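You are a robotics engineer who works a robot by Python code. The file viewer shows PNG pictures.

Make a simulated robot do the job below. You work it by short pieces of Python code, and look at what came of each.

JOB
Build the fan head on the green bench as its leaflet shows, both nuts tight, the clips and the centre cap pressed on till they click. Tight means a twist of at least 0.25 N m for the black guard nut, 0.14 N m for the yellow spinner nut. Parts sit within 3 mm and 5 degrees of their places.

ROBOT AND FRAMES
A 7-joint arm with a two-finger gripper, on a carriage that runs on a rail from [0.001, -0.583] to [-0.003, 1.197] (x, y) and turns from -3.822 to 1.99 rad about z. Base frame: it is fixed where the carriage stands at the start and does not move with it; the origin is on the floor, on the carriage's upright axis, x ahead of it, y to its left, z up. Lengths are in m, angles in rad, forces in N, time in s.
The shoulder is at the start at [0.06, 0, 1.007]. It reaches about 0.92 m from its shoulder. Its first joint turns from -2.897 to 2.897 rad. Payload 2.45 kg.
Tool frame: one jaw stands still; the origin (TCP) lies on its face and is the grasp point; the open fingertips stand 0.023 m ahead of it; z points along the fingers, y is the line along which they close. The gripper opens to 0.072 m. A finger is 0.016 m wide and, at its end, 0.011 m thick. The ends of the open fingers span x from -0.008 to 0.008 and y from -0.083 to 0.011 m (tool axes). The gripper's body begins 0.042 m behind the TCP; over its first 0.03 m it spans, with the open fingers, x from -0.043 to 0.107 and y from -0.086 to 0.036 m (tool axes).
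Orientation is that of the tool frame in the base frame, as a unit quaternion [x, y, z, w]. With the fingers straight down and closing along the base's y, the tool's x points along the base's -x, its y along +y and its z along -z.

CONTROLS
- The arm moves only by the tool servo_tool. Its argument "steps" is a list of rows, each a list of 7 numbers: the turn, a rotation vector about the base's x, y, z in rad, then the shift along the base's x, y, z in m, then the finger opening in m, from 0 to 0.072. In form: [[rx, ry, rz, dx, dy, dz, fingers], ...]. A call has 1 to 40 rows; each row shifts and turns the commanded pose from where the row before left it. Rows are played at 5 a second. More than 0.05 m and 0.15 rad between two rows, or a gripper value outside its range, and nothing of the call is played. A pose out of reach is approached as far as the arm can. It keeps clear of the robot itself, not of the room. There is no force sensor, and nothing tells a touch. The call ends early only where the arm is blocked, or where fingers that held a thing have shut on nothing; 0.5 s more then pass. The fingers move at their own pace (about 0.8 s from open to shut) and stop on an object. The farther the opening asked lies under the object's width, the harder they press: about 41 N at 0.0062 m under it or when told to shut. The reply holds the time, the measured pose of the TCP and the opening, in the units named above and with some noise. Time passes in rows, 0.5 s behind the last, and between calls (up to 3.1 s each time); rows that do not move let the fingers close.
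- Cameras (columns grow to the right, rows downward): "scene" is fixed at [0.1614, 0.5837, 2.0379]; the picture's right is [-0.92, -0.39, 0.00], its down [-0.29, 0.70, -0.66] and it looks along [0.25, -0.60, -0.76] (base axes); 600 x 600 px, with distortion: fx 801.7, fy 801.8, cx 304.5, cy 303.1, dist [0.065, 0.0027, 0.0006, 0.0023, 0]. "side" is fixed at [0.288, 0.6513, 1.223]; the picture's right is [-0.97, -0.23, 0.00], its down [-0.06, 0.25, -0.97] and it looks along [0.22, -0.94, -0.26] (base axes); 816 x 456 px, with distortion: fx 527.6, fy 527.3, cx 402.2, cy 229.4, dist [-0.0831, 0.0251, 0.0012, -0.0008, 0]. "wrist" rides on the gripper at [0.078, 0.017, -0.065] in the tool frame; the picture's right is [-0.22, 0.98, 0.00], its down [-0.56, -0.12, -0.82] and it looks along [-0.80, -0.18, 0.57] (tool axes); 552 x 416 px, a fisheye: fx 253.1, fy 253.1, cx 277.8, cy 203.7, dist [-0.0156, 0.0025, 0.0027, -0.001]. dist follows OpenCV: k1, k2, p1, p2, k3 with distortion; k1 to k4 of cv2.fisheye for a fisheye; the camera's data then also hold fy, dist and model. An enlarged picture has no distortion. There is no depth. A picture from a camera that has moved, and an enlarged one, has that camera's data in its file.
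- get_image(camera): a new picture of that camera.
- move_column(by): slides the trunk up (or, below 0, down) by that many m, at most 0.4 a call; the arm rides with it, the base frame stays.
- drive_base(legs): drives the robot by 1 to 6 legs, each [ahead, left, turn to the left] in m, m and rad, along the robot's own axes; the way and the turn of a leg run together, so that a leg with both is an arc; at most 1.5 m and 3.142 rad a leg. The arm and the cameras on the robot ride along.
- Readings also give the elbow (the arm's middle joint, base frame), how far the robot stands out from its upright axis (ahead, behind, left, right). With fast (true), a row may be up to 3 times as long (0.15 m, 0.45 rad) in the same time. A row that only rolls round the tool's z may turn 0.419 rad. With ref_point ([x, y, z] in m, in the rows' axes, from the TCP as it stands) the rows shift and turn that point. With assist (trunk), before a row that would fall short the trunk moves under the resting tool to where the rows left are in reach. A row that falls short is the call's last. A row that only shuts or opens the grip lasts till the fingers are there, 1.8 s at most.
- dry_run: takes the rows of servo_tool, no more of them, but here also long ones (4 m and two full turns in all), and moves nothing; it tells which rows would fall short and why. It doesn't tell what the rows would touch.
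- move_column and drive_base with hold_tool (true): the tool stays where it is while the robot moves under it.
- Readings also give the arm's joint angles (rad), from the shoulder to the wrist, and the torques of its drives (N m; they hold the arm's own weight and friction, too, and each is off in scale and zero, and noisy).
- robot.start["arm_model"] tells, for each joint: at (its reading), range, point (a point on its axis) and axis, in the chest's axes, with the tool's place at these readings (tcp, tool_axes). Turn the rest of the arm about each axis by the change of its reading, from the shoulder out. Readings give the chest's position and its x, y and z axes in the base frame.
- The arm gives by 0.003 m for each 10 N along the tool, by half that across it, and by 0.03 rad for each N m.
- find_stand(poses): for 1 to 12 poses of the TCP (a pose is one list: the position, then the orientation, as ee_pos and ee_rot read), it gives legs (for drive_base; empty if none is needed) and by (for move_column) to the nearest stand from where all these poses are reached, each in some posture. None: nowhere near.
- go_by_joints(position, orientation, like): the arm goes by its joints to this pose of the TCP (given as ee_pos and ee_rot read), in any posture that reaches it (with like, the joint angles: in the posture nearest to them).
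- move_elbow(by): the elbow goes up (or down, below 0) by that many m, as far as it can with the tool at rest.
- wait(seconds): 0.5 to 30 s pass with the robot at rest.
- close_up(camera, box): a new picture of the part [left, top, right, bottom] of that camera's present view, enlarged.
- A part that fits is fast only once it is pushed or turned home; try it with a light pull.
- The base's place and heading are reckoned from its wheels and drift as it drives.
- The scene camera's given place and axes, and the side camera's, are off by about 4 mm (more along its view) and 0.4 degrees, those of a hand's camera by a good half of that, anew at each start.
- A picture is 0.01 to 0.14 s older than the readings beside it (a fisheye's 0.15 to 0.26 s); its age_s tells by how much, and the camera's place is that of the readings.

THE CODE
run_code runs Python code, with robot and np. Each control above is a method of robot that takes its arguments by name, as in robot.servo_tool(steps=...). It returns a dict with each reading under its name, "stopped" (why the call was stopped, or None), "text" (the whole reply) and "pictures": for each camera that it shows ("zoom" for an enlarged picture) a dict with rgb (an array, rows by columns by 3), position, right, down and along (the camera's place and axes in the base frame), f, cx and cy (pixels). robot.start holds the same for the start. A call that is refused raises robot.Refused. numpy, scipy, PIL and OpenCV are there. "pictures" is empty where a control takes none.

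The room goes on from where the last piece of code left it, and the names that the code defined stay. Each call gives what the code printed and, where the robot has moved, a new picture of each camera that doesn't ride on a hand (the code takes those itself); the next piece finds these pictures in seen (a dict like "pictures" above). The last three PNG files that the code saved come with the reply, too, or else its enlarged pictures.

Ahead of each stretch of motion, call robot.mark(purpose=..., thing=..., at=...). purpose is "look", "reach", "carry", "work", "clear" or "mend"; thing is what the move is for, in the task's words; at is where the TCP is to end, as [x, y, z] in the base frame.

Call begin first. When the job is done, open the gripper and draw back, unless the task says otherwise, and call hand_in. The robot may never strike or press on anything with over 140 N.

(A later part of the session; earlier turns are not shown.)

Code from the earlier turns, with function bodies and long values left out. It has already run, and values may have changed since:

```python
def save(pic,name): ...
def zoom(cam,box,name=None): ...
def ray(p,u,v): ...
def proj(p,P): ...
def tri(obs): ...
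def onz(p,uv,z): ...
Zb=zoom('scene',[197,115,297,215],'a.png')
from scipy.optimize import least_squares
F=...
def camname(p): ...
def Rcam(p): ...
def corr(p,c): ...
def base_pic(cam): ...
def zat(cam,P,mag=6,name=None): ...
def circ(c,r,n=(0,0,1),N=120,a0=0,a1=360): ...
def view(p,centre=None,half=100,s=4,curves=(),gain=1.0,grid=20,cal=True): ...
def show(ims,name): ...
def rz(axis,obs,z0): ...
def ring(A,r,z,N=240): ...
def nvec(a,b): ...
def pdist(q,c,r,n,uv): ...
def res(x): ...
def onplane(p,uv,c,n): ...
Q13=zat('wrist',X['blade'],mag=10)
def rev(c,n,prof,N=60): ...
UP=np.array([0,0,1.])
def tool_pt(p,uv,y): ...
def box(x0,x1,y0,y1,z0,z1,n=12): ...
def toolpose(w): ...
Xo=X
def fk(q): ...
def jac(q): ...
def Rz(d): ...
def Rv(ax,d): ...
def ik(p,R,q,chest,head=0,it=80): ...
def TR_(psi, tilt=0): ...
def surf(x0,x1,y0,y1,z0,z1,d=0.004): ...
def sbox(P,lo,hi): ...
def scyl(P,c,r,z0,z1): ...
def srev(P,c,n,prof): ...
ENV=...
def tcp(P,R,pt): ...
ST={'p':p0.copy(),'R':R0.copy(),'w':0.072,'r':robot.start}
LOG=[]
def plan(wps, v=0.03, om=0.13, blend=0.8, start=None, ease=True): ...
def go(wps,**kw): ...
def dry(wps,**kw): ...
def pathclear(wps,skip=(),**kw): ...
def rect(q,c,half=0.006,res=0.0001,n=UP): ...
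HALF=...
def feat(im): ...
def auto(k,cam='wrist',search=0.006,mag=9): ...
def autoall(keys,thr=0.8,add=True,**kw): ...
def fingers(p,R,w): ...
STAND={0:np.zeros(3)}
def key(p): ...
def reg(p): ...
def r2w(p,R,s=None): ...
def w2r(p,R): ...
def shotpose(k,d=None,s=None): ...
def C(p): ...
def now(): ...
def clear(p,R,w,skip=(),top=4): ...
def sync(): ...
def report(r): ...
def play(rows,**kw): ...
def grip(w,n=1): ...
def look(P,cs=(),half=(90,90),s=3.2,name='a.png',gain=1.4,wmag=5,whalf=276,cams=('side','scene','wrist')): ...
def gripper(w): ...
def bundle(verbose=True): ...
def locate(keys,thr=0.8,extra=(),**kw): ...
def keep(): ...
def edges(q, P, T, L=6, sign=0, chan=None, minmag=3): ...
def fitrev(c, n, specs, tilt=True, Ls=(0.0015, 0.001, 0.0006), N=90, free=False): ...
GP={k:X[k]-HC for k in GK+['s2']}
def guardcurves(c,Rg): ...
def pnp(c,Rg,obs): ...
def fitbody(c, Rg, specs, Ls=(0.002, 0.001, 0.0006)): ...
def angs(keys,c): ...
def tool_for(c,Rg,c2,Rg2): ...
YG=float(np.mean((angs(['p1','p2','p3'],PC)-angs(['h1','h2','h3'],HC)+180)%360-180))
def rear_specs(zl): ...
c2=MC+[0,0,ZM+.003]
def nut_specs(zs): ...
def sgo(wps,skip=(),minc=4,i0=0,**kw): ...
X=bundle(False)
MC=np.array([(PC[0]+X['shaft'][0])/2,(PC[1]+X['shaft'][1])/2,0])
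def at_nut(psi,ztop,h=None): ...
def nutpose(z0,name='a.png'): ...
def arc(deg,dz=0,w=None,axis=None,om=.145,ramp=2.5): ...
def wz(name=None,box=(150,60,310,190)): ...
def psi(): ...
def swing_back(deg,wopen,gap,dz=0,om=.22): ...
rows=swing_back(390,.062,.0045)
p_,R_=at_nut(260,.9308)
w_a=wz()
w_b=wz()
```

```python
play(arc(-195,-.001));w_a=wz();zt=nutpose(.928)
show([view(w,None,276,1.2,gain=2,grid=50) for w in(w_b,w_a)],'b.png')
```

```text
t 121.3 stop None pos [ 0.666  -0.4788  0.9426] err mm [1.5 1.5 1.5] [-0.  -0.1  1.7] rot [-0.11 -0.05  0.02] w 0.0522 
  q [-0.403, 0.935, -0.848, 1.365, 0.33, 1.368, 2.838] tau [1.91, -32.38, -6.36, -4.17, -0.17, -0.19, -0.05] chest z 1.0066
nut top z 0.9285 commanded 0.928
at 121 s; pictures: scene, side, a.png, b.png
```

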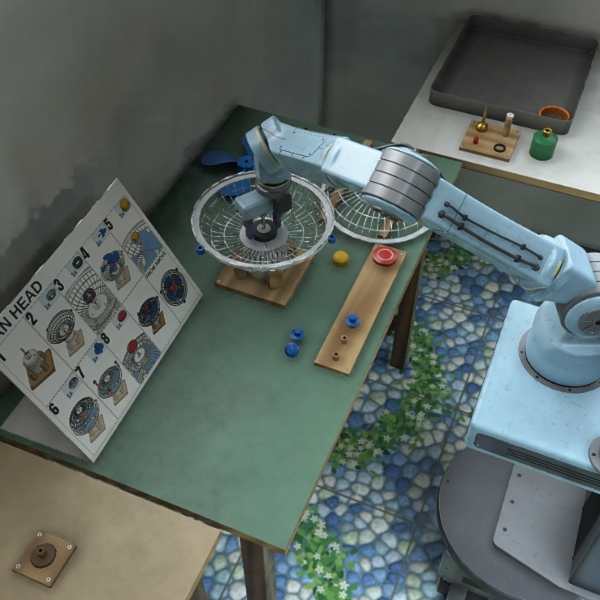

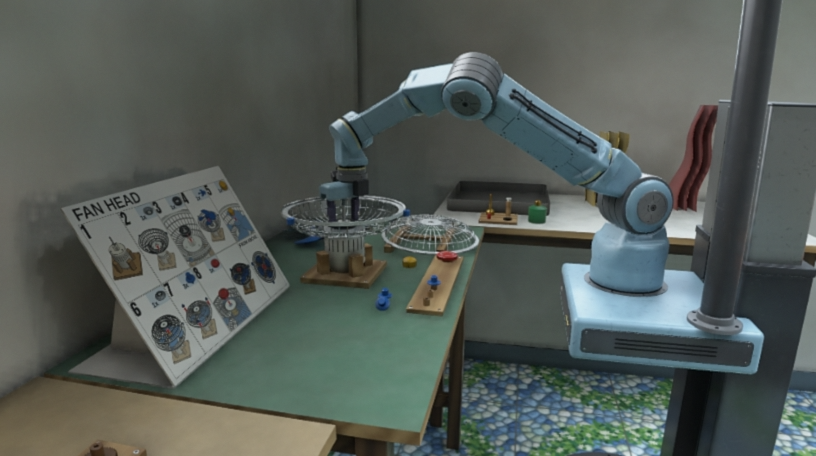

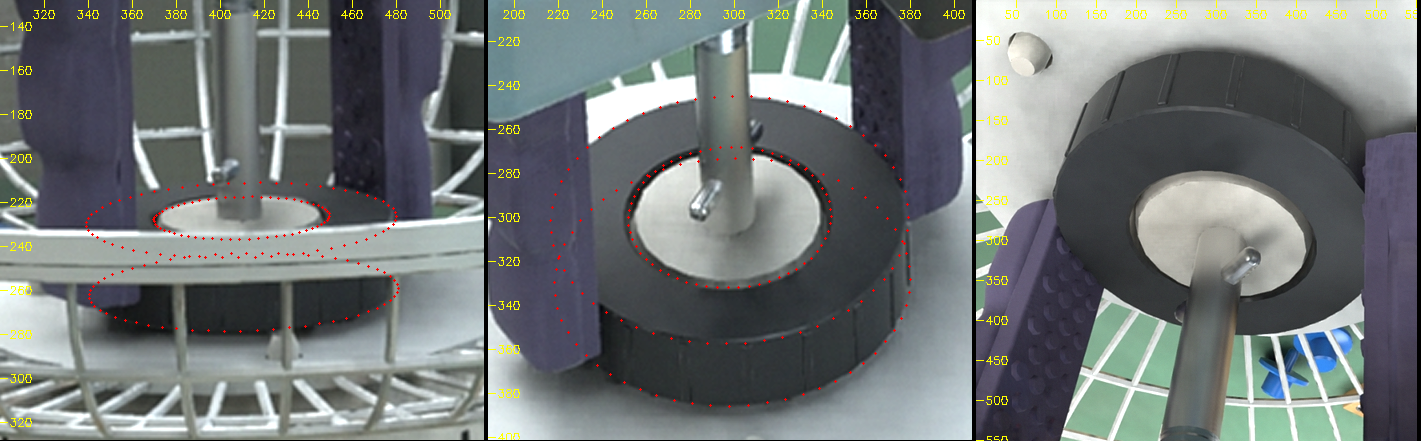

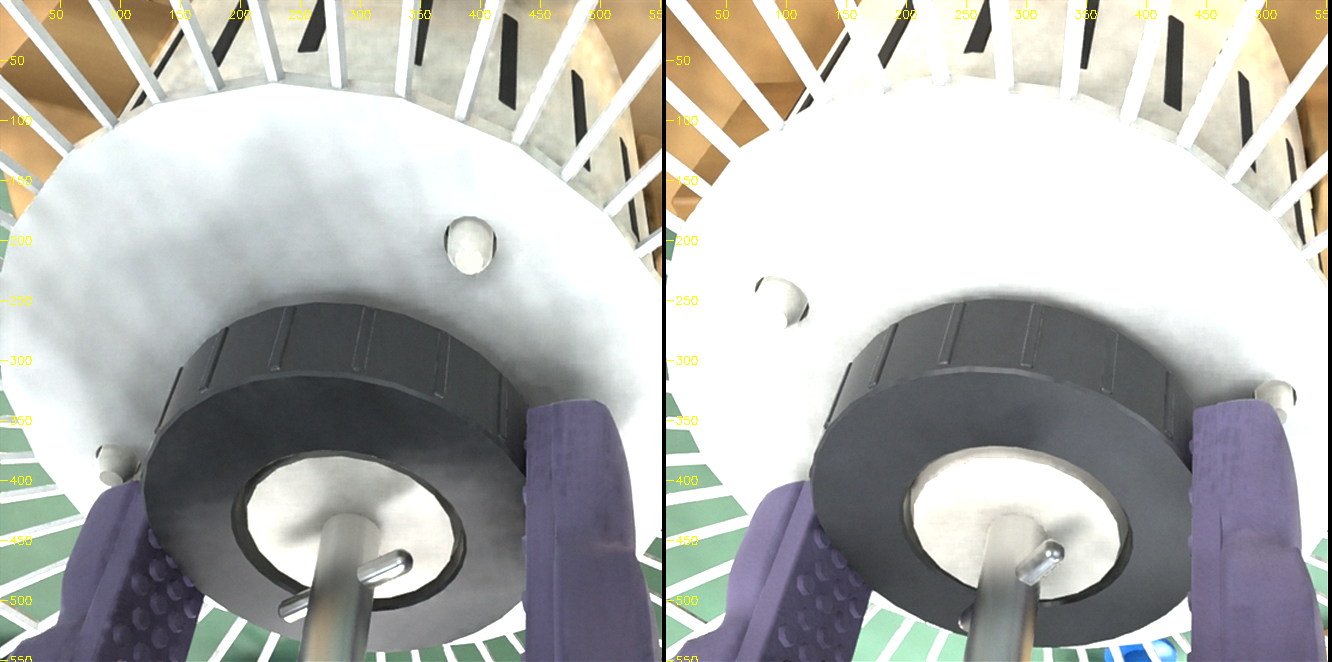

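```python
play(swing_back(378,.062,.0045,dz=.0012),fast=True)
p_,R_=at_nut(253,.9285);p_[2]=ST['p'][2]
play(plan([(p_,None,None,.003)],blend=.4)[0]+grip(.0503))
w_a=wz()
play(arc(-260,-.0014));w_b=wz();zt=nutpose(.926)
show([view(w,None,276,1.2,gain=2,grid=50) for w in(w_a,w_b)],'b.png')
```

```text
35 every row is in reach
t 129.0 stop None pos [ 0.6711 -0.4873  0.9429] err mm [-0.5  0.   1.9] [-1.1 -0.9  0.8] rot [0.04 0.03 0.23] w 0.062 
  q [0.421, 0.895, 0.688, 1.33, -0.953, 1.321, -2.885] tau [0.66, -30.31, 4.11, -5.05, 0.22, -0.09, 0.03] chest z 1.007
t 130.6 stop None pos [ 0.6743 -0.4821  0.9432] err mm [ 0.9 -0.1  1.4] [ 0.8 -0.   1.1] rot [0.05 0.01 0.16] w 0.0533 
  q [0.41, 0.897, 0.686, 1.323, -0.953, 1.326, -2.882] tau [0.13, -30.55, 3.91, -5.27, 0.13, -0.08, 0.05] chest z 1.007
t 137.7 stop None pos [ 0.7068 -0.4593  0.9417] err mm [ 0.4 -0.1  2.4] [ 0.4 -0.2  1. ] rot [0.27 0.03 0.17] w 0.0526 
  q [-0.136, 0.904, -0.304, 1.145, -0.106, 1.33, 1.143] tau [2.19, -35.24, -3.7, -5.92, -0.4, 0.11, -0.05] chest z 1.007
nut top z 0.927 commanded 0.926
at 138 s; pictures: scene, side, a.png, b.png
```

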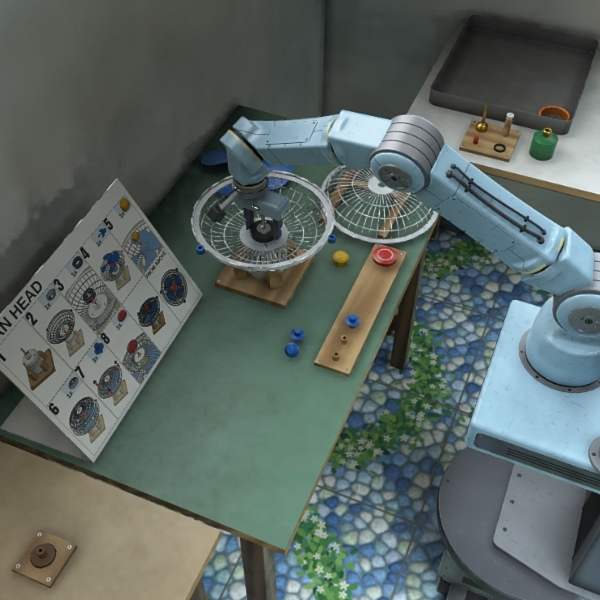

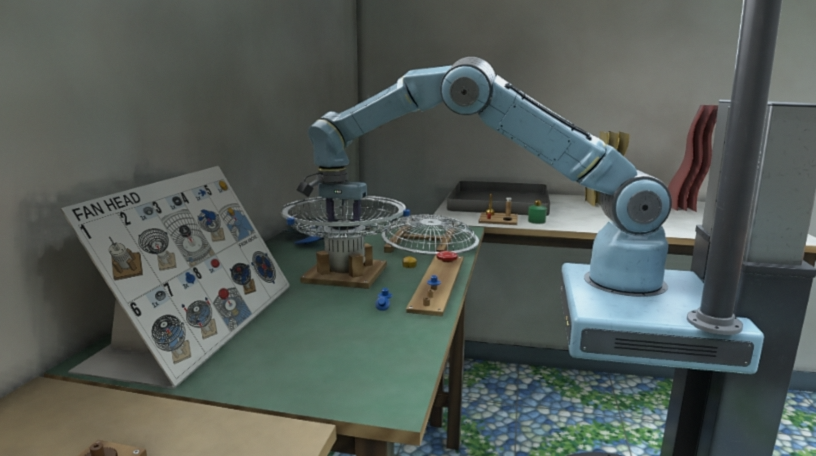

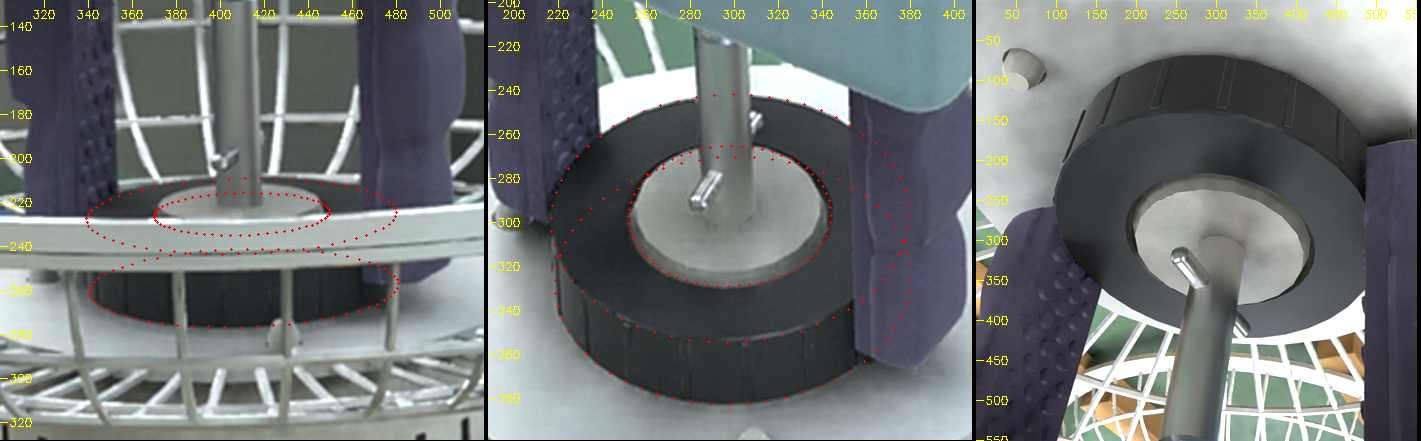

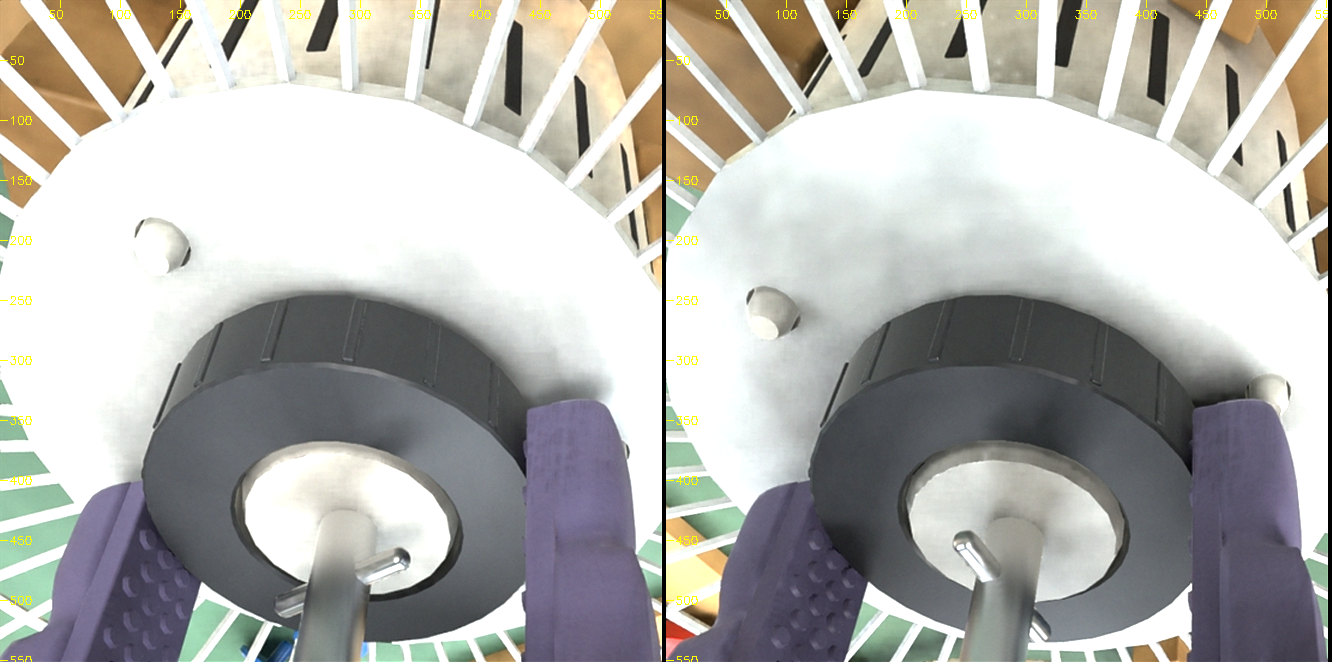

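```python
play(arc(-120,-.0005));w_a=wz();zt=nutpose(.926)
show([view(w,None,276,1.2,gain=2,grid=50) for w in(w_b,w_a)],'b.png');print(ST['r']["joints allow a turn about the tool's z of"])
t7=np.array([l[-1]['joint torques'][6] for l in LOG]);print(t7[:-1].mean(),t7[:-1].std())
```

```text
t 141.4 stop None pos [ 0.6656 -0.4776  0.944 ] err mm [1.1 1.1 2.9] [0.4 0.6 3.8] rot [ 0.34 -0.1   1.06] w 0.0526 
  q [-0.428, 0.955, -0.909, 1.367, 0.375, 1.407, 2.806] tau [1.48, -30.25, -6.97, -3.81, 0.01, 0.06, 0.57] chest z 1.0061
nut top z 0.9266 commanded 0.926
[1.222, -6.283]
0.023333333333333334 0.06673330003329173
at 141 s; pictures: scene, side, a.png, b.png
```

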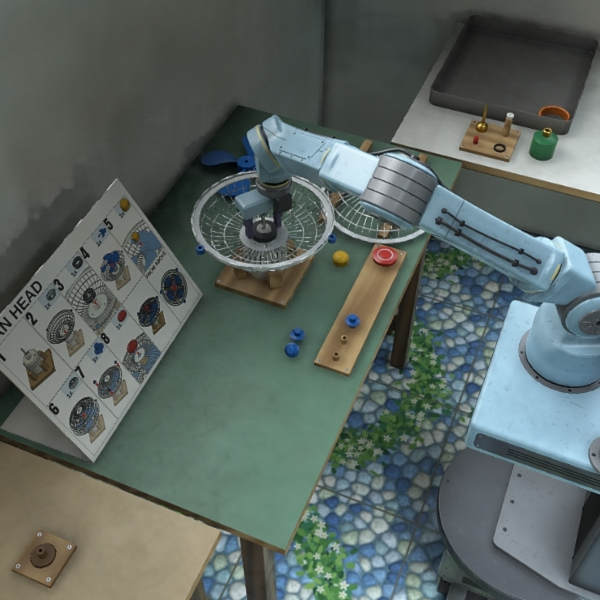

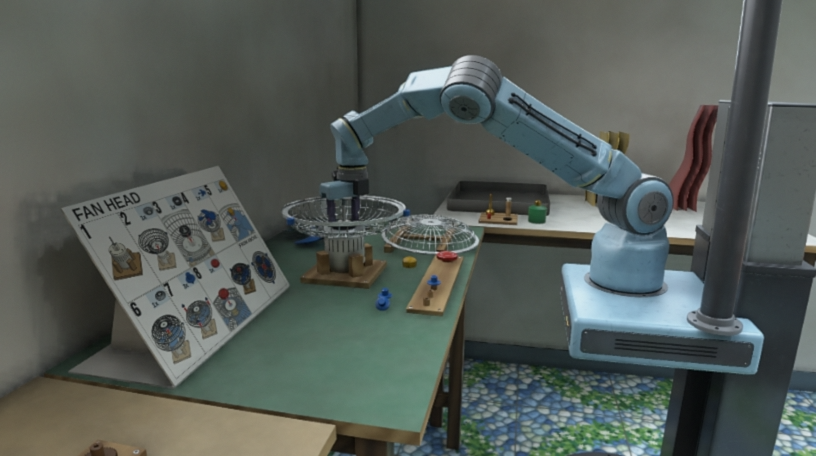

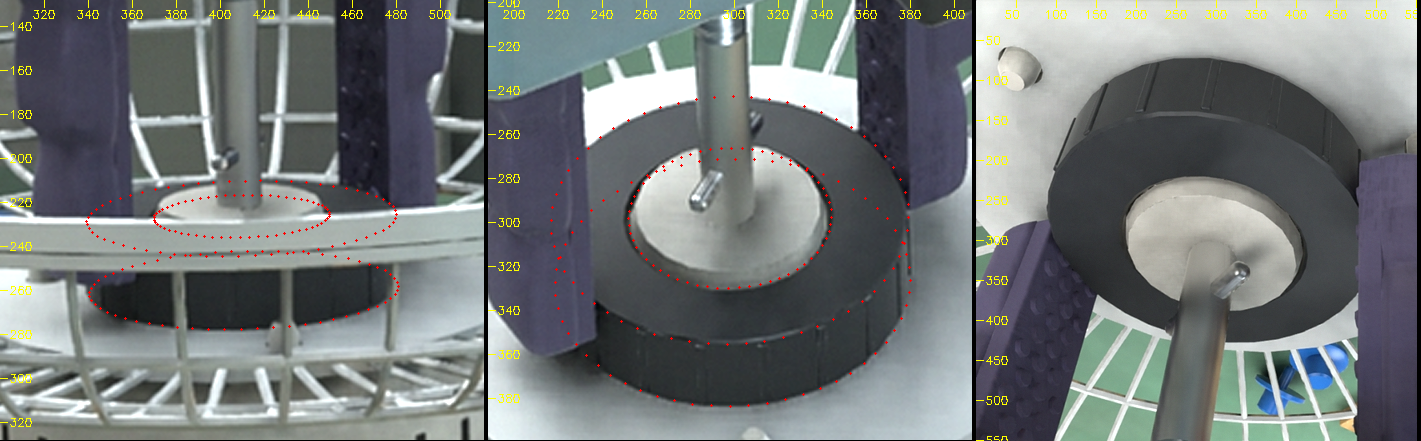

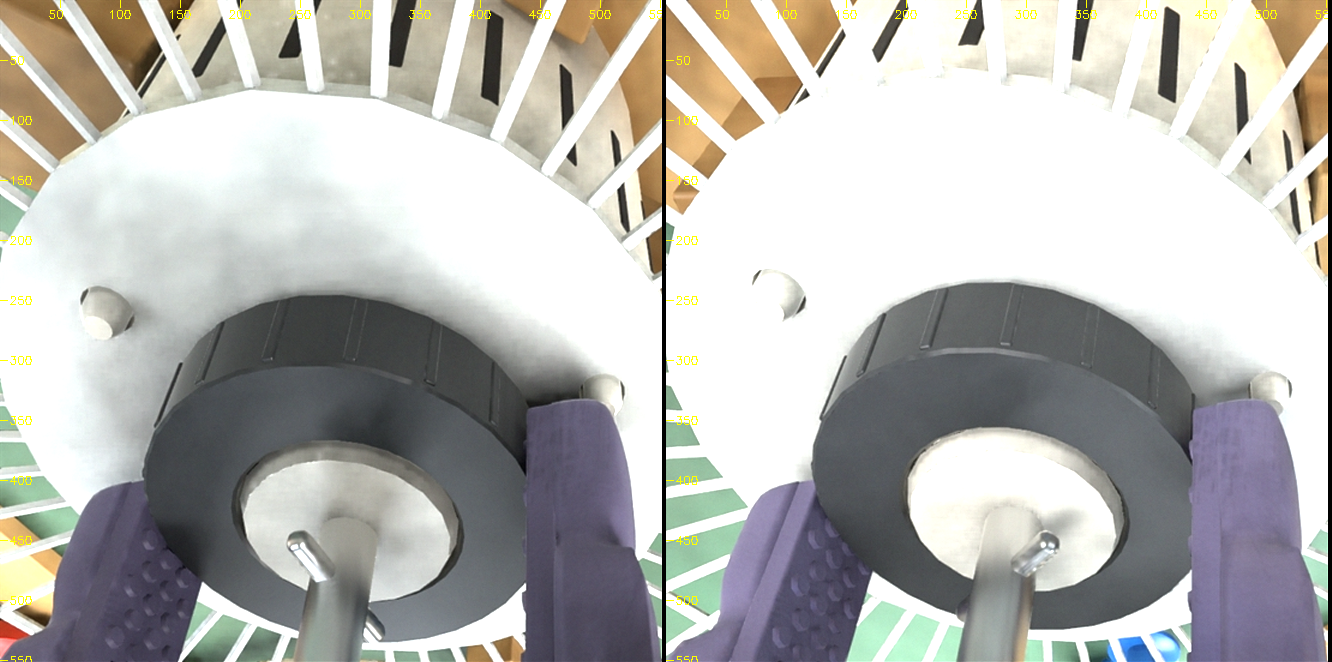

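```python
BC=X['blade'].copy();print(BC)
def oncyl(p,uv,c,r,far=False):
    o,d=ray(C(p),*uv);a=d[:2]@d[:2];e=(o-c)[:2];b=e@d[:2];D=b*b-a*(e@e-r*r)
    if D<0:return None
    P=o+d*(-b+(1 if far else -1)*np.sqrt(D))/a-c;return round(np.degrees(np.arctan2(P[1],P[0]))%360,1),round(P[2]*1000,1)
for uv in [(287,319),(331,355),(305,362),(310,374),(328,367),(337,364),(346,322),(339,340),(246,347)]: print('scene',uv,oncyl(Zb,uv,BC,.02))
for uv in [(255,246),(275,222),(297,204),(328,220)]: print('w0',uv,oncyl(Q13,uv,BC,.02))
wb=F['blade'][-1][0];wb0=F['blade'][-2][0]
for uv in [(216,220),(255,185),(303,152),(346,239),(383,180),(383,167),(303,133)]: print('w2',uv,oncyl(wb,uv,BC,.02))
HUB=[(.02,-.0005),(.004,0),(.02,-.0265),(.0192,-.0315)]
show([view(wb,BC-[0,0,.015],(130,120),2.8,rev(BC,UP,HUB),gain=2.5),view(wb0,BC-[0,0,.015],(130,120),2.8,gain=3.5)],'a.png')
top=rect(C(Zb),BC-[0,0,.01],.125,.0003);show(np.ascontiguousarray(top[::-1]),'b.png')
```

```text
[ 0.85863717 -0.73633453  0.83159618]
scene (287, 319) (np.float64(105.2), np.float64(-4.5))
scene (331, 355) (np.float64(154.6), np.float64(-26.5))
scene (305, 362) (np.float64(122.4), np.float64(-26.1))
scene (310, 374) (np.float64(127.3), np.float64(-32.5))
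scene (328, 367) (np.float64(149.5), np.float64(-31.7))
scene (337, 364) (np.float64(162.8), np.float64(-32.8))
scene (346, 322) (np.float64(186.3), np.float64(-17.4))
scene (339, 340) (np.float64(168.4), np.float64(-21.9))
scene (246, 347) None
w0 (255, 246) (np.float64(198.4), np.float64(-4.6))
w0 (275, 222) (np.float64(171.6), np.float64(-15.6))
w0 (297, 204) (np.float64(143.8), np.float64(-26.1))
w0 (328, 220) None
w2 (216, 220) (np.float64(203.6), np.float64(-5.1))
w2 (255, 185) (np.float64(175.9), np.float64(-13.9))
w2 (303, 152) (np.float64(149.6), np.float64(-25.5))
w2 (346, 239) (np.float64(99.8), np.float64(-5.8))
w2 (383, 180) (np.float64(77.4), np.float64(-30.8))
w2 (383, 167) (np.float64(83.1), np.float64(-33.7))
w2 (303, 133) (np.float64(153.7), np.float64(-31.4))
at 141 s; pictures: a.png, b.png
```

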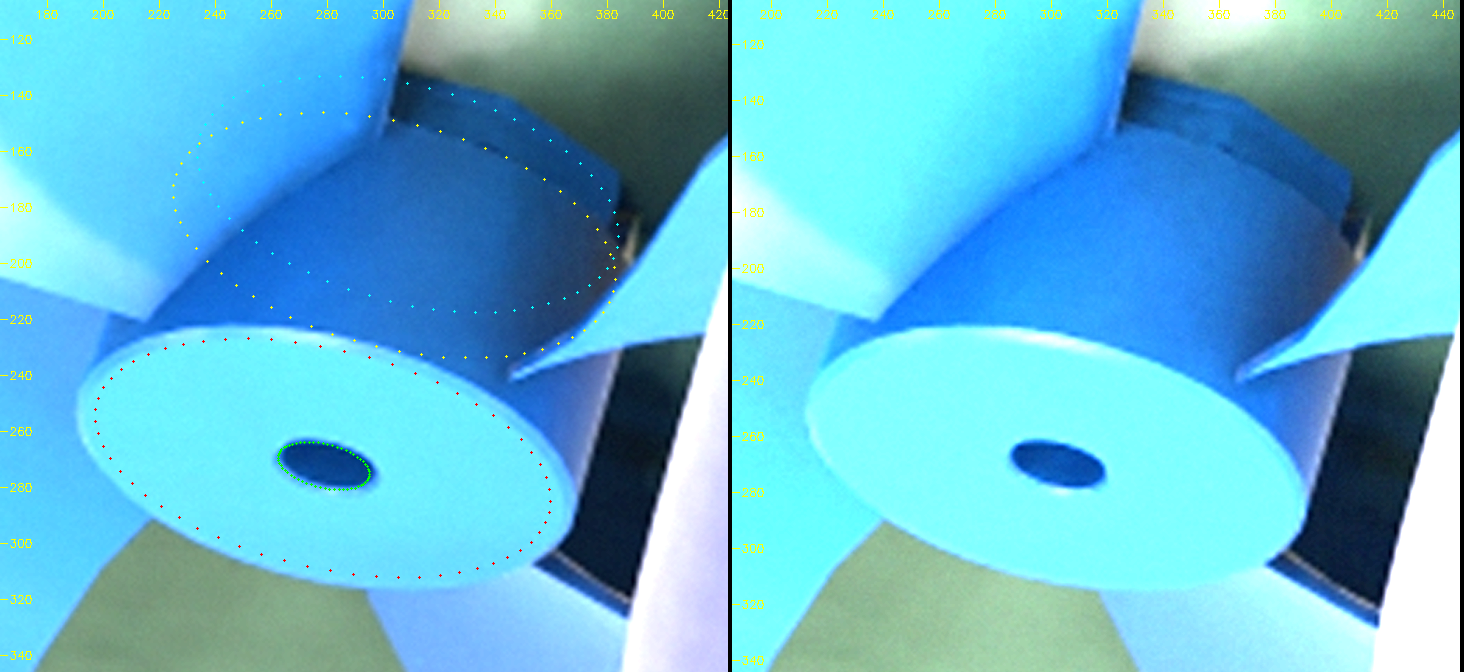

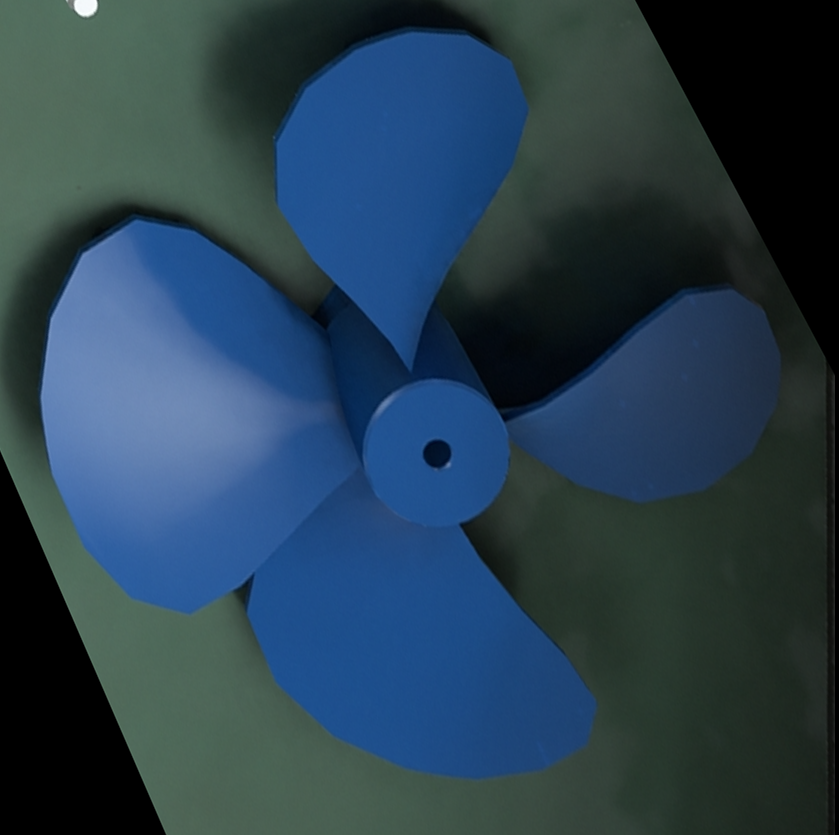

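```python
RH_=.0217
for uv in [(287,319),(331,355),(305,362)]: print('scene',uv,oncyl(Zb,uv,BC,RH_))
for uv in [(216,220),(255,185),(303,152),(346,239)]: print('w2',uv,oncyl(wb,uv,BC,RH_))
for p_,uv in [(wb,(384,167)),(wb,(346,139)),(wb,(309,131)),(Zb,(310,374)),(Zb,(328,367)),(Zb,(337,364))]:
    P=onz(C(p_),uv,.8002)-BC;print('foot',round(np.hypot(*P[:2]),4),round(np.degrees(np.arctan2(P[1],P[0])),1))
UE=[(Zb,0,[(287,319),(292,340),(305,368),(318,392)]),(Zb,1,[(354,286),(410,273),(465,257)]),(Zb,2,[(304,242),(301,222),(290,195),(276,168)]),(Zb,3,[(235,278),(210,278),(165,285),(120,294)]),(wb,1,[(216,220),(160,204),(100,187)]),(wb,0,[(346,239),(385,228),(415,222)])]
LE=[(Zb,0,[(215,364),(185,376),(150,393)]),(Zb,1,[(331,355),(345,373),(365,402),(392,429)]),(Zb,3,[(230,257),(212,238),(172,217)]),(Zb,2,[(470,252)]),(wb,1,[(303,152),(307,120),(318,40)])]
def edgecurve(x,r,k):
    t=(r-RH_)/.05;a=np.radians(x[0]+x[1]*t+x[2]*t*t+90*k);return np.stack([r*np.cos(a),r*np.sin(a),(x[3]+x[4]*t+x[5]*t*t)/1000],1)
rr=np.linspace(.018,.1,400)
def fit_edge(E,x0):
    def res(x):
        o=[]
        for p,k,uvs in E:
            P=proj(C(p),BC+edgecurve(x,rr,k))
            for uv in uvs:
                i=np.clip(np.linalg.norm(P-uv,axis=1).argmin(),1,398);t=P[i+1]-P[i-1];t/=np.linalg.norm(t);e=uv-P[i];o.append(t[0]*e[1]-t[1]*e[0])
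        return np.array(o)
    s=least_squares(res,x0,loss='soft_l1');print(np.round(s.x,1),np.round(s.fun,1));return s.x
xu=fit_edge(UE,[105,0,0,-2.5,0,0]);xl=fit_edge(LE,[60,0,0,-25,0,0])
r_=np.linspace(RH_,.085,64)
BS=np.vstack([edgecurve(xu*t+xl*(1-t),r_,k) for t in np.linspace(0,1,50) for k in range(4)])
from scipy.spatial import cKDTree
BT=cKDTree(BS)
show(view(Zb,None,300,1.5,[BC+np.vstack([edgecurve(x,r_,k) for k in range(4)]) for x in(xu,xl)],gain=1.5,grid=50),'a.png')
for ps in (-140,-135,-130,-125,-120):
  for dep in (.008,.010,.012):
    o=[]
    for xo in(0,.002,.004):
      R=TR_(ps,-29);p=tcp(-UP*dep,R,[-xo,-RH_,.023]);G=gripper(2*RH_);G2=gripper(2*RH_+.008)
      o.append([round(min(BT.query(G[g]@R.T+p)[0].min(),BT.query((G2[g]+[0,.003,0])@R.T+p)[0].min())*1000,1) for g in('fix','mov')])
    print(ps,dep,np.array(o).tolist(),round(np.linalg.norm(BC+p-R[:,2]*.1816-[.06,-.585,1.007]),3))
```

```text
scene (287, 319) (np.float64(106.2), np.float64(-3.1))
scene (331, 355) (np.float64(151.2), np.float64(-24.8))
scene (305, 362) (np.float64(122.1), np.float64(-24.7))
w2 (216, 220) (np.float64(195.2), np.float64(-3.0))
w2 (255, 185) (np.float64(172.6), np.float64(-12.6))
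w2 (303, 152) (np.float64(148.8), np.float64(-24.3))
w2 (346, 239) (np.float64(103.8), np.float64(-4.5))
foot 0.0223 90.8
foot 0.0231 125.9
foot 0.0215 149.4
foot 0.0213 126.7
foot 0.0203 149.1
foot 0.0212 159.7
[106.8  21.4  -4.9  -3.1  10.9  -6.9] [ 0.5 -0.7 -0.5  0.9 -1.3 -1.  -2.1 -0.5 -0.4 -1.7  0.2  0.9 -0.4 -3.1
 -0.5  0.5  0.3  0.4 -0.4 11.3 30.1]
[ 60.4 -13.7  10.6 -24.   -7.    4.1] [-0.   0.3 -0.4  0.1 -0.9  0.2  1.3 -0.6  1.6 -0.1 -0.5  2.6 -0.9 -0.1]
-140 0.008 [[0.1, 2.3], [0.2, 0.6], [1.5, 0.1]] 0.726
-140 0.01 [[0.3, 3.2], [0.2, 1.4], [0.6, 0.5]] 0.726
-140 0.012 [[0.3, 4.2], [0.2, 2.2], [0.3, 0.5]] 0.726
-135 0.008 [[0.3, 4.1], [1.2, 2.3], [3.1, 0.8]] 0.722
-135 0.01 [[0.4, 5.0], [0.6, 3.2], [2.1, 1.5]] 0.722
-135 0.012 [[0.1, 4.6], [0.3, 4.1], [1.2, 2.3]] 0.722
-130 0.008 [[1.0, 5.8], [2.9, 4.3], [4.8, 2.7]] 0.719
-130 0.01 [[0.3, 4.5], [2.0, 4.9], [3.9, 3.1]] 0.719
-130 0.012 [[0.2, 3.1], [1.1, 5.0], [3.0, 4.0]] 0.719
-125 0.008 [[3.0, 4.3], [4.8, 6.1], [6.6, 4.8]] 0.717
-125 0.01 [[2.1, 3.0], [3.9, 4.8], [5.7, 5.0]] 0.717
-125 0.012 [[1.4, 1.7], [2.9, 3.5], [4.8, 5.4]] 0.717
-120 0.008 [[4.8, 2.8], [6.6, 4.7], [7.0, 6.5]] 0.715
-120 0.01 [[3.9, 1.5], [5.8, 3.4], [5.7, 5.2]] 0.715
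-120 0.012 [[3.0, 0.2], [4.8, 2.1], [4.3, 4.0]] 0.715
at 141 s; pictures: a.png
```

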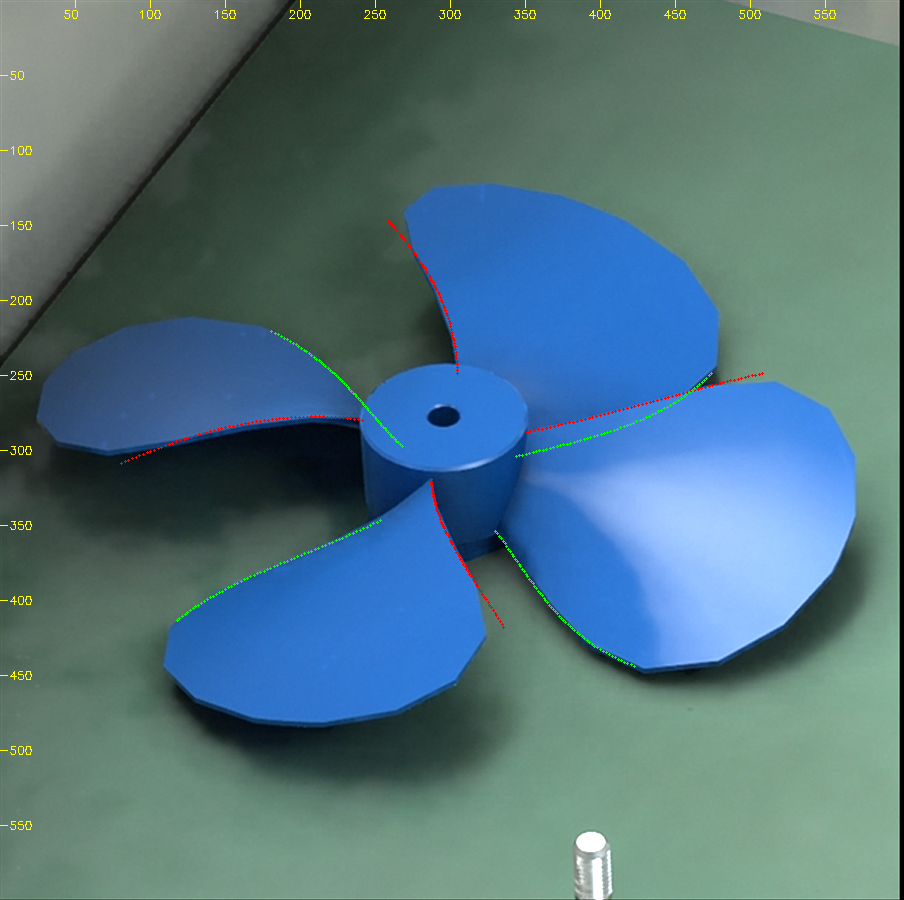

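```python
t0=ST['p'].copy();R_=ST['R'].copy()
robot.mark(purpose='clear',thing='black guard nut',at=(t0+[0,0,.09]).tolist())
play(grip(.0615)+plan([(t0+R_@[0,.004,-.003],None,.0615,.004),(t0+R_@[0,.004,-.09],TR_(-122),.0615,.022)],blend=.5)[0])
zt=nutpose(.926)
robot.mark(purpose='reach',thing='fan blade',at=(ST['p']+[0,-.128,0]).tolist())
pa,Ra=now()
r=robot.drive_base(legs=[[0,-0.128,0]]);print(r['text'])
ST['stand']=2;STAND[2]=STAND[1].copy();ST['p']=ST['p']+[0,-.128,0];report(r)
W2=base_pic('wrist');show(view(W2,None,(276,208),2,grid=50),'b.png')
```

```text
t 143.7 stop None pos [ 0.6629 -0.4828  1.0331] err mm [-0.2 -1.5  2.9] [ 0.1 -1.4  2.9] rot [0.23 0.09 0.31] w 0.0615 
  q [-0.408, 0.848, -0.925, 1.251, 0.185, 1.614, 2.728] tau [0.59, -28.73, -5.54, -5.36, 0.28, 0.08, -0.09] chest z 1.0062
nut top z 0.9267 commanded 0.926
time: 145.2
ee_pos: [0.6636, -0.6079, 1.0338]
ee_rot: [0.962, -0.271, -0.002, -0.002]
grip_width: 0.0615
joint angles: [-0.408, 0.848, -0.925, 1.25, 0.183, 1.616, 2.728]
joint torques: [0.96, -29.13, -5.47, -4.83, 0.21, 0.0, 0.05]
elbow: [0.3671, -0.4822, 1.2559]
trunk travel left (down, up): [-0.489, 0.101]
robot x, y, heading: [0.0012, -0.5839, 0.001]
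stands out: [0.746, 0.228, 1.988, 0.219]
chest position: [0.0017, -0.5813, 1.0071]
chest axes: [[1.0, 0.0023, 0.0], [-0.0023, 1.0, 0.0001], [0.0, -0.0001, 1.0]]
t 145.2 stop None pos [ 0.6622 -0.6084  1.0332] err mm [0.5 1.2 3.6] [-0.6  0.9  3. ] rot [0.23 0.08 0.38] w 0.0615 
  q [-0.408, 0.848, -0.925, 1.25, 0.183, 1.616, 2.728] tau [0.96, -29.13, -5.47, -4.83, 0.21, 0.0, 0.05] chest z 1.0071
at 145 s; pictures: scene, side, a.png, b.png
```

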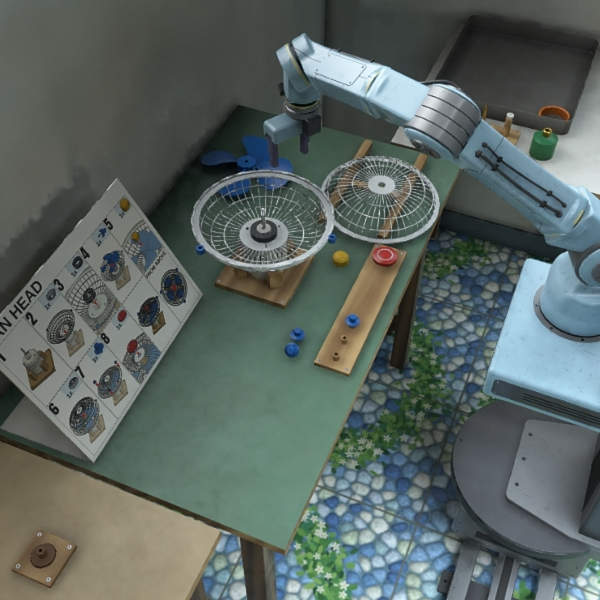

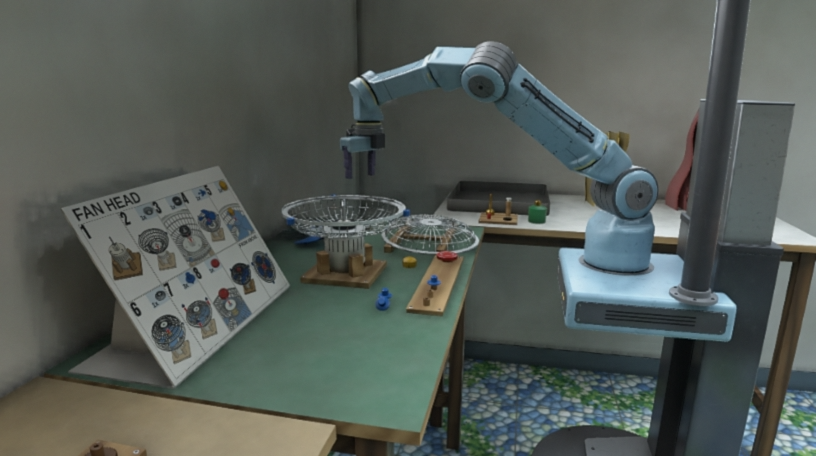

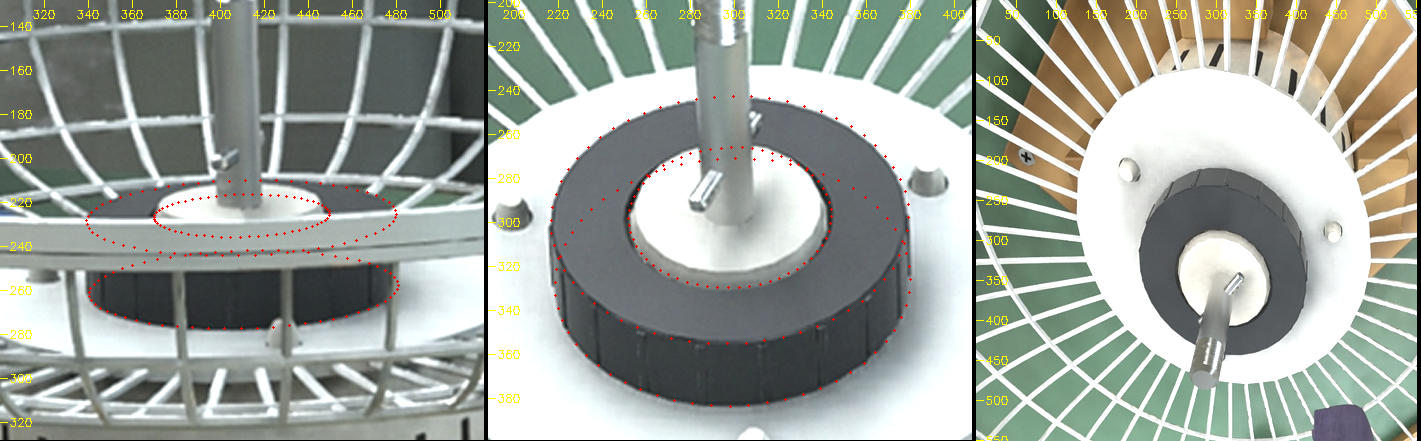

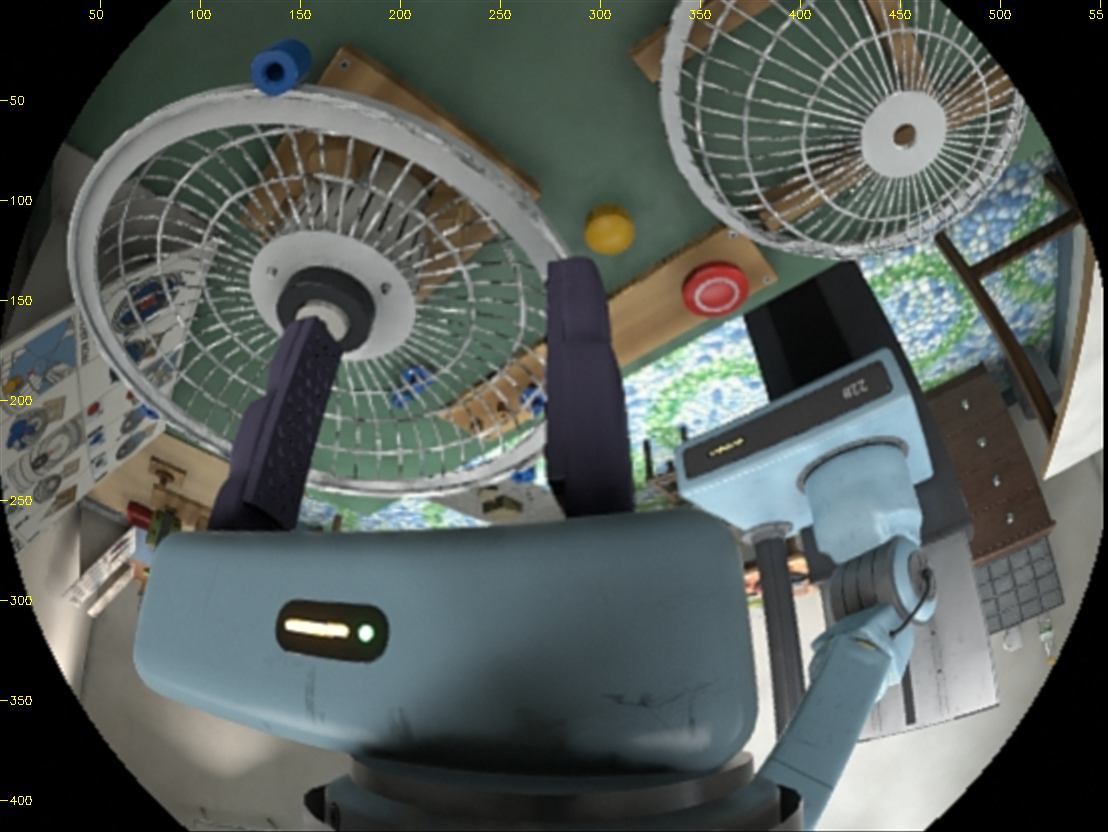

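```python
ST['p']=ST['p']+[0,.001,.003]
za=zat('side',c2+[0,0,.02],5);zb=zat('scene',c2+[0,0,.02],3.6);GC,GR=fitbody(MC+[0,0,.9131],Rz(YG),rear_specs([za,zb]))
for n,k in (('k300','s1'),('k180','s2'),('k60','s3')):
    P=GC+GR@GP[k];a,b=zat('side',P),zat('scene',P)
    P,_=fitrev(P,UP,[(b,.0076,0,'all'),(b,.0042,0,'near'),(a,.0076,0,'far')]+([(a,.0076,-.012,'near'),(a,.0076,0,'near')] if n!='k300' else []),tilt=False,Ls=(.001,.0006),N=48)
    X[n]=P;F[n]=[(b,tuple(proj(C(b),P)[0])),(a,tuple(proj(C(a),P)[0]))];HALF[n]=.0065;print(n,np.round(GC+GR@GP[k],4))
HALF['front']=.012
o=autoall(['C','D','front'],thr=.7,search=.008)
VV={k:zat('wrist',X[k],7) for k in('p1','p2','k300','spin')}
show([view(VV[k],X[k],h,180/h,[circ(X[k],r,N=40)],gain=1.3) for k,r,h in(('p1',.0017,60),('p2',.0017,60),('k300',.0076,180),('spin',.017,120))],'a.png')
print({k:proj(C(VV[k]),X[k]) for k in VV})
```

```text
body [ 0.6806 -0.4564  0.9131] normal deg [-0.05  0.  ] yaw -15.02 median mm 0.146 481
fit [ 0.7539 -0.5825  0.961 ] tilt deg [ 0. -0.] dr -0.0 median res mm 0.083 n 100
k300 [ 0.7541 -0.583   0.9607]
fit [ 0.5348 -0.457   0.9609] tilt deg [-0.  0.] dr 0.0 median res mm 0.124 n 146
k180 [ 0.5347 -0.457   0.9606]
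fit [ 0.7529 -0.3301  0.9609] tilt deg [-0.  0.] dr -0.0 median res mm 0.129 n 148
k60 [ 0.7531 -0.3301  0.9608]
C 0.51 [-1.3  0.2] | D 0.78 [-1.2  0.4] | front 0.92 [-0.3 -0.6] | 
{'p1': array([[312.75576531, 300.45671593]]), 'p2': array([[299.39452829, 294.80675805]]), 'k300': array([[328.08298513, 333.716615  ]]), 'spin': array([[265.25368063, 293.46883083]])}
at 145 s; pictures: a.png
```

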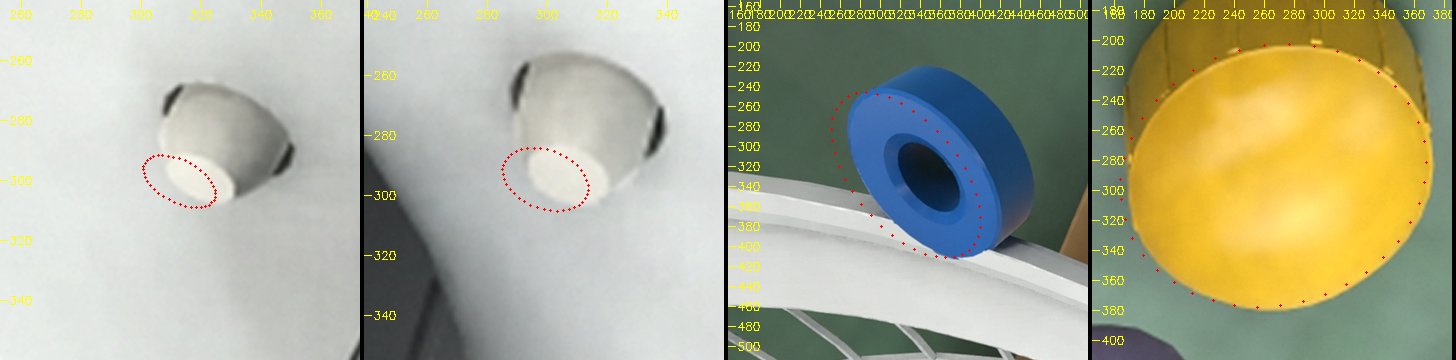

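```python
F['p1'].append((VV['p1'],(319.5,298.5)));F['p2'].append((VV['p2'],(307,293.5)));F['k300'].append((VV['k300'],(345,331.5)));F['spin'].append((VV['spin'],(270.5,294.5)))
X=bundle(False);sync();OFF=X['shaft']-Xo['shaft'];BC=X['blade'].copy();print(BC,X['k300'])
PC=(X['p1']+X['p2']+X['p3'])/3;MC=np.array([(PC[0]+X['shaft'][0])/2,(PC[1]+X['shaft'][1])/2,0]);print(MC)
del ENV['nut']
ENV['blade']=lambda P:BT.query(P+OFF-BC)[0]
RBl=TR_(-122,-29);pBl=tcp(BC-UP*.012,RBl,[-.004,-RH_-.0007,.023])
pre=pBl+RBl@[0,.003,0]+[0,0,.026]
wps=[(pre+[-.04,.02,.13],TR_(-122,-22),.053),(pre+[-.004,0,.04],RBl,.053),(pre,RBl,.053,.015)]
dry(wps+[(pBl,RBl,.053)]);print(clear(pBl,RBl,.053))
robot.mark(purpose='reach',thing='fan blade',at=pBl.tolist());sgo(wps)
p,R=locate(['blade','front'],thr=.8)
HUB=[(RH_,-.0007),(.0042,0),(RH_,-.0247)]
zs=look(BC+[0,0,.005],fingers(p,R,.053)+[np.vstack(rev(BC,UP,HUB))],half=(110,120),s=2.2,wmag=2.5,gain=1.8)
```

```text
cost 80.6 n 521 tipz 0.0227 {'scene': ([0.11, 0.15, -0.35], [4.2, 3.1, 1.0]), 'side': ([-0.13, 0.08, 0.01], [1.5, 1.3, -0.5]), 'wrist': ([0.12, 0.06, 0.14], [0.5, 2.1, -0.4])}
 shot [-0.07 -0.02  0.02] [0.  0.  0.3]
 shot [ 0.01 -0.03 -0.04] [-1.2 -1.   0.3]
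 shot [-0.08  0.08  0.01] [ 0.7 -0.2 -0.6]
 shot [-0.03 -0.09 -0.15] [-0.2 -0.5  0.3]
 stands {0: [0.0, 0.0, 0.0], 1: [0.1, -0.1, -2.5], 2: [0.7, 0.7, 1.2]} shaft [ 0.6804 -0.4567  0.9795]
sync [0.5 0.9 0.3] [0.15 0.06 0.61]
[ 0.85875349 -0.73647773  0.83126862] [ 0.75377467 -0.58264716  0.9607164 ]
[ 0.68038148 -0.45677896  0.        ]
18 every row is in reach
[(5.2, 'fix', 'blade'), (6.3, 'mov', 'blade'), (17.1, 'fix', 'table'), (17.1, 'mov', 'table')]
clearance [((20.0, 'fix', 'blade'), 17), ((20.2, 'fix', 'blade'), 16.5)]
t 148.7 stop None pos [ 0.8393 -0.7551  0.8655] err mm [ 1.5 -0.4  0.4] [ 0.5 -1.1 -1.9] rot [-0.13  0.06 -0.14] w 0.0524 
  q [-0.052, 1.353, -0.904, 0.675, 0.578, 1.0, 2.99] tau [0.1, -38.38, -5.04, -3.51, 0.17, -0.83, 0.18] chest z 1.0071
blade 0.98 [ 1.3 -0.7] | front 0.02 [ 6.  -2.7] | 
shot corr [ 0.05 -0.    0.07] [-1.3  0.5  0.9] vs cmd [-0.8 -0.6 -0.9] [-0.08  0.06 -0.07] cost 3.9
at 149 s; pictures: scene, side, a.png
```

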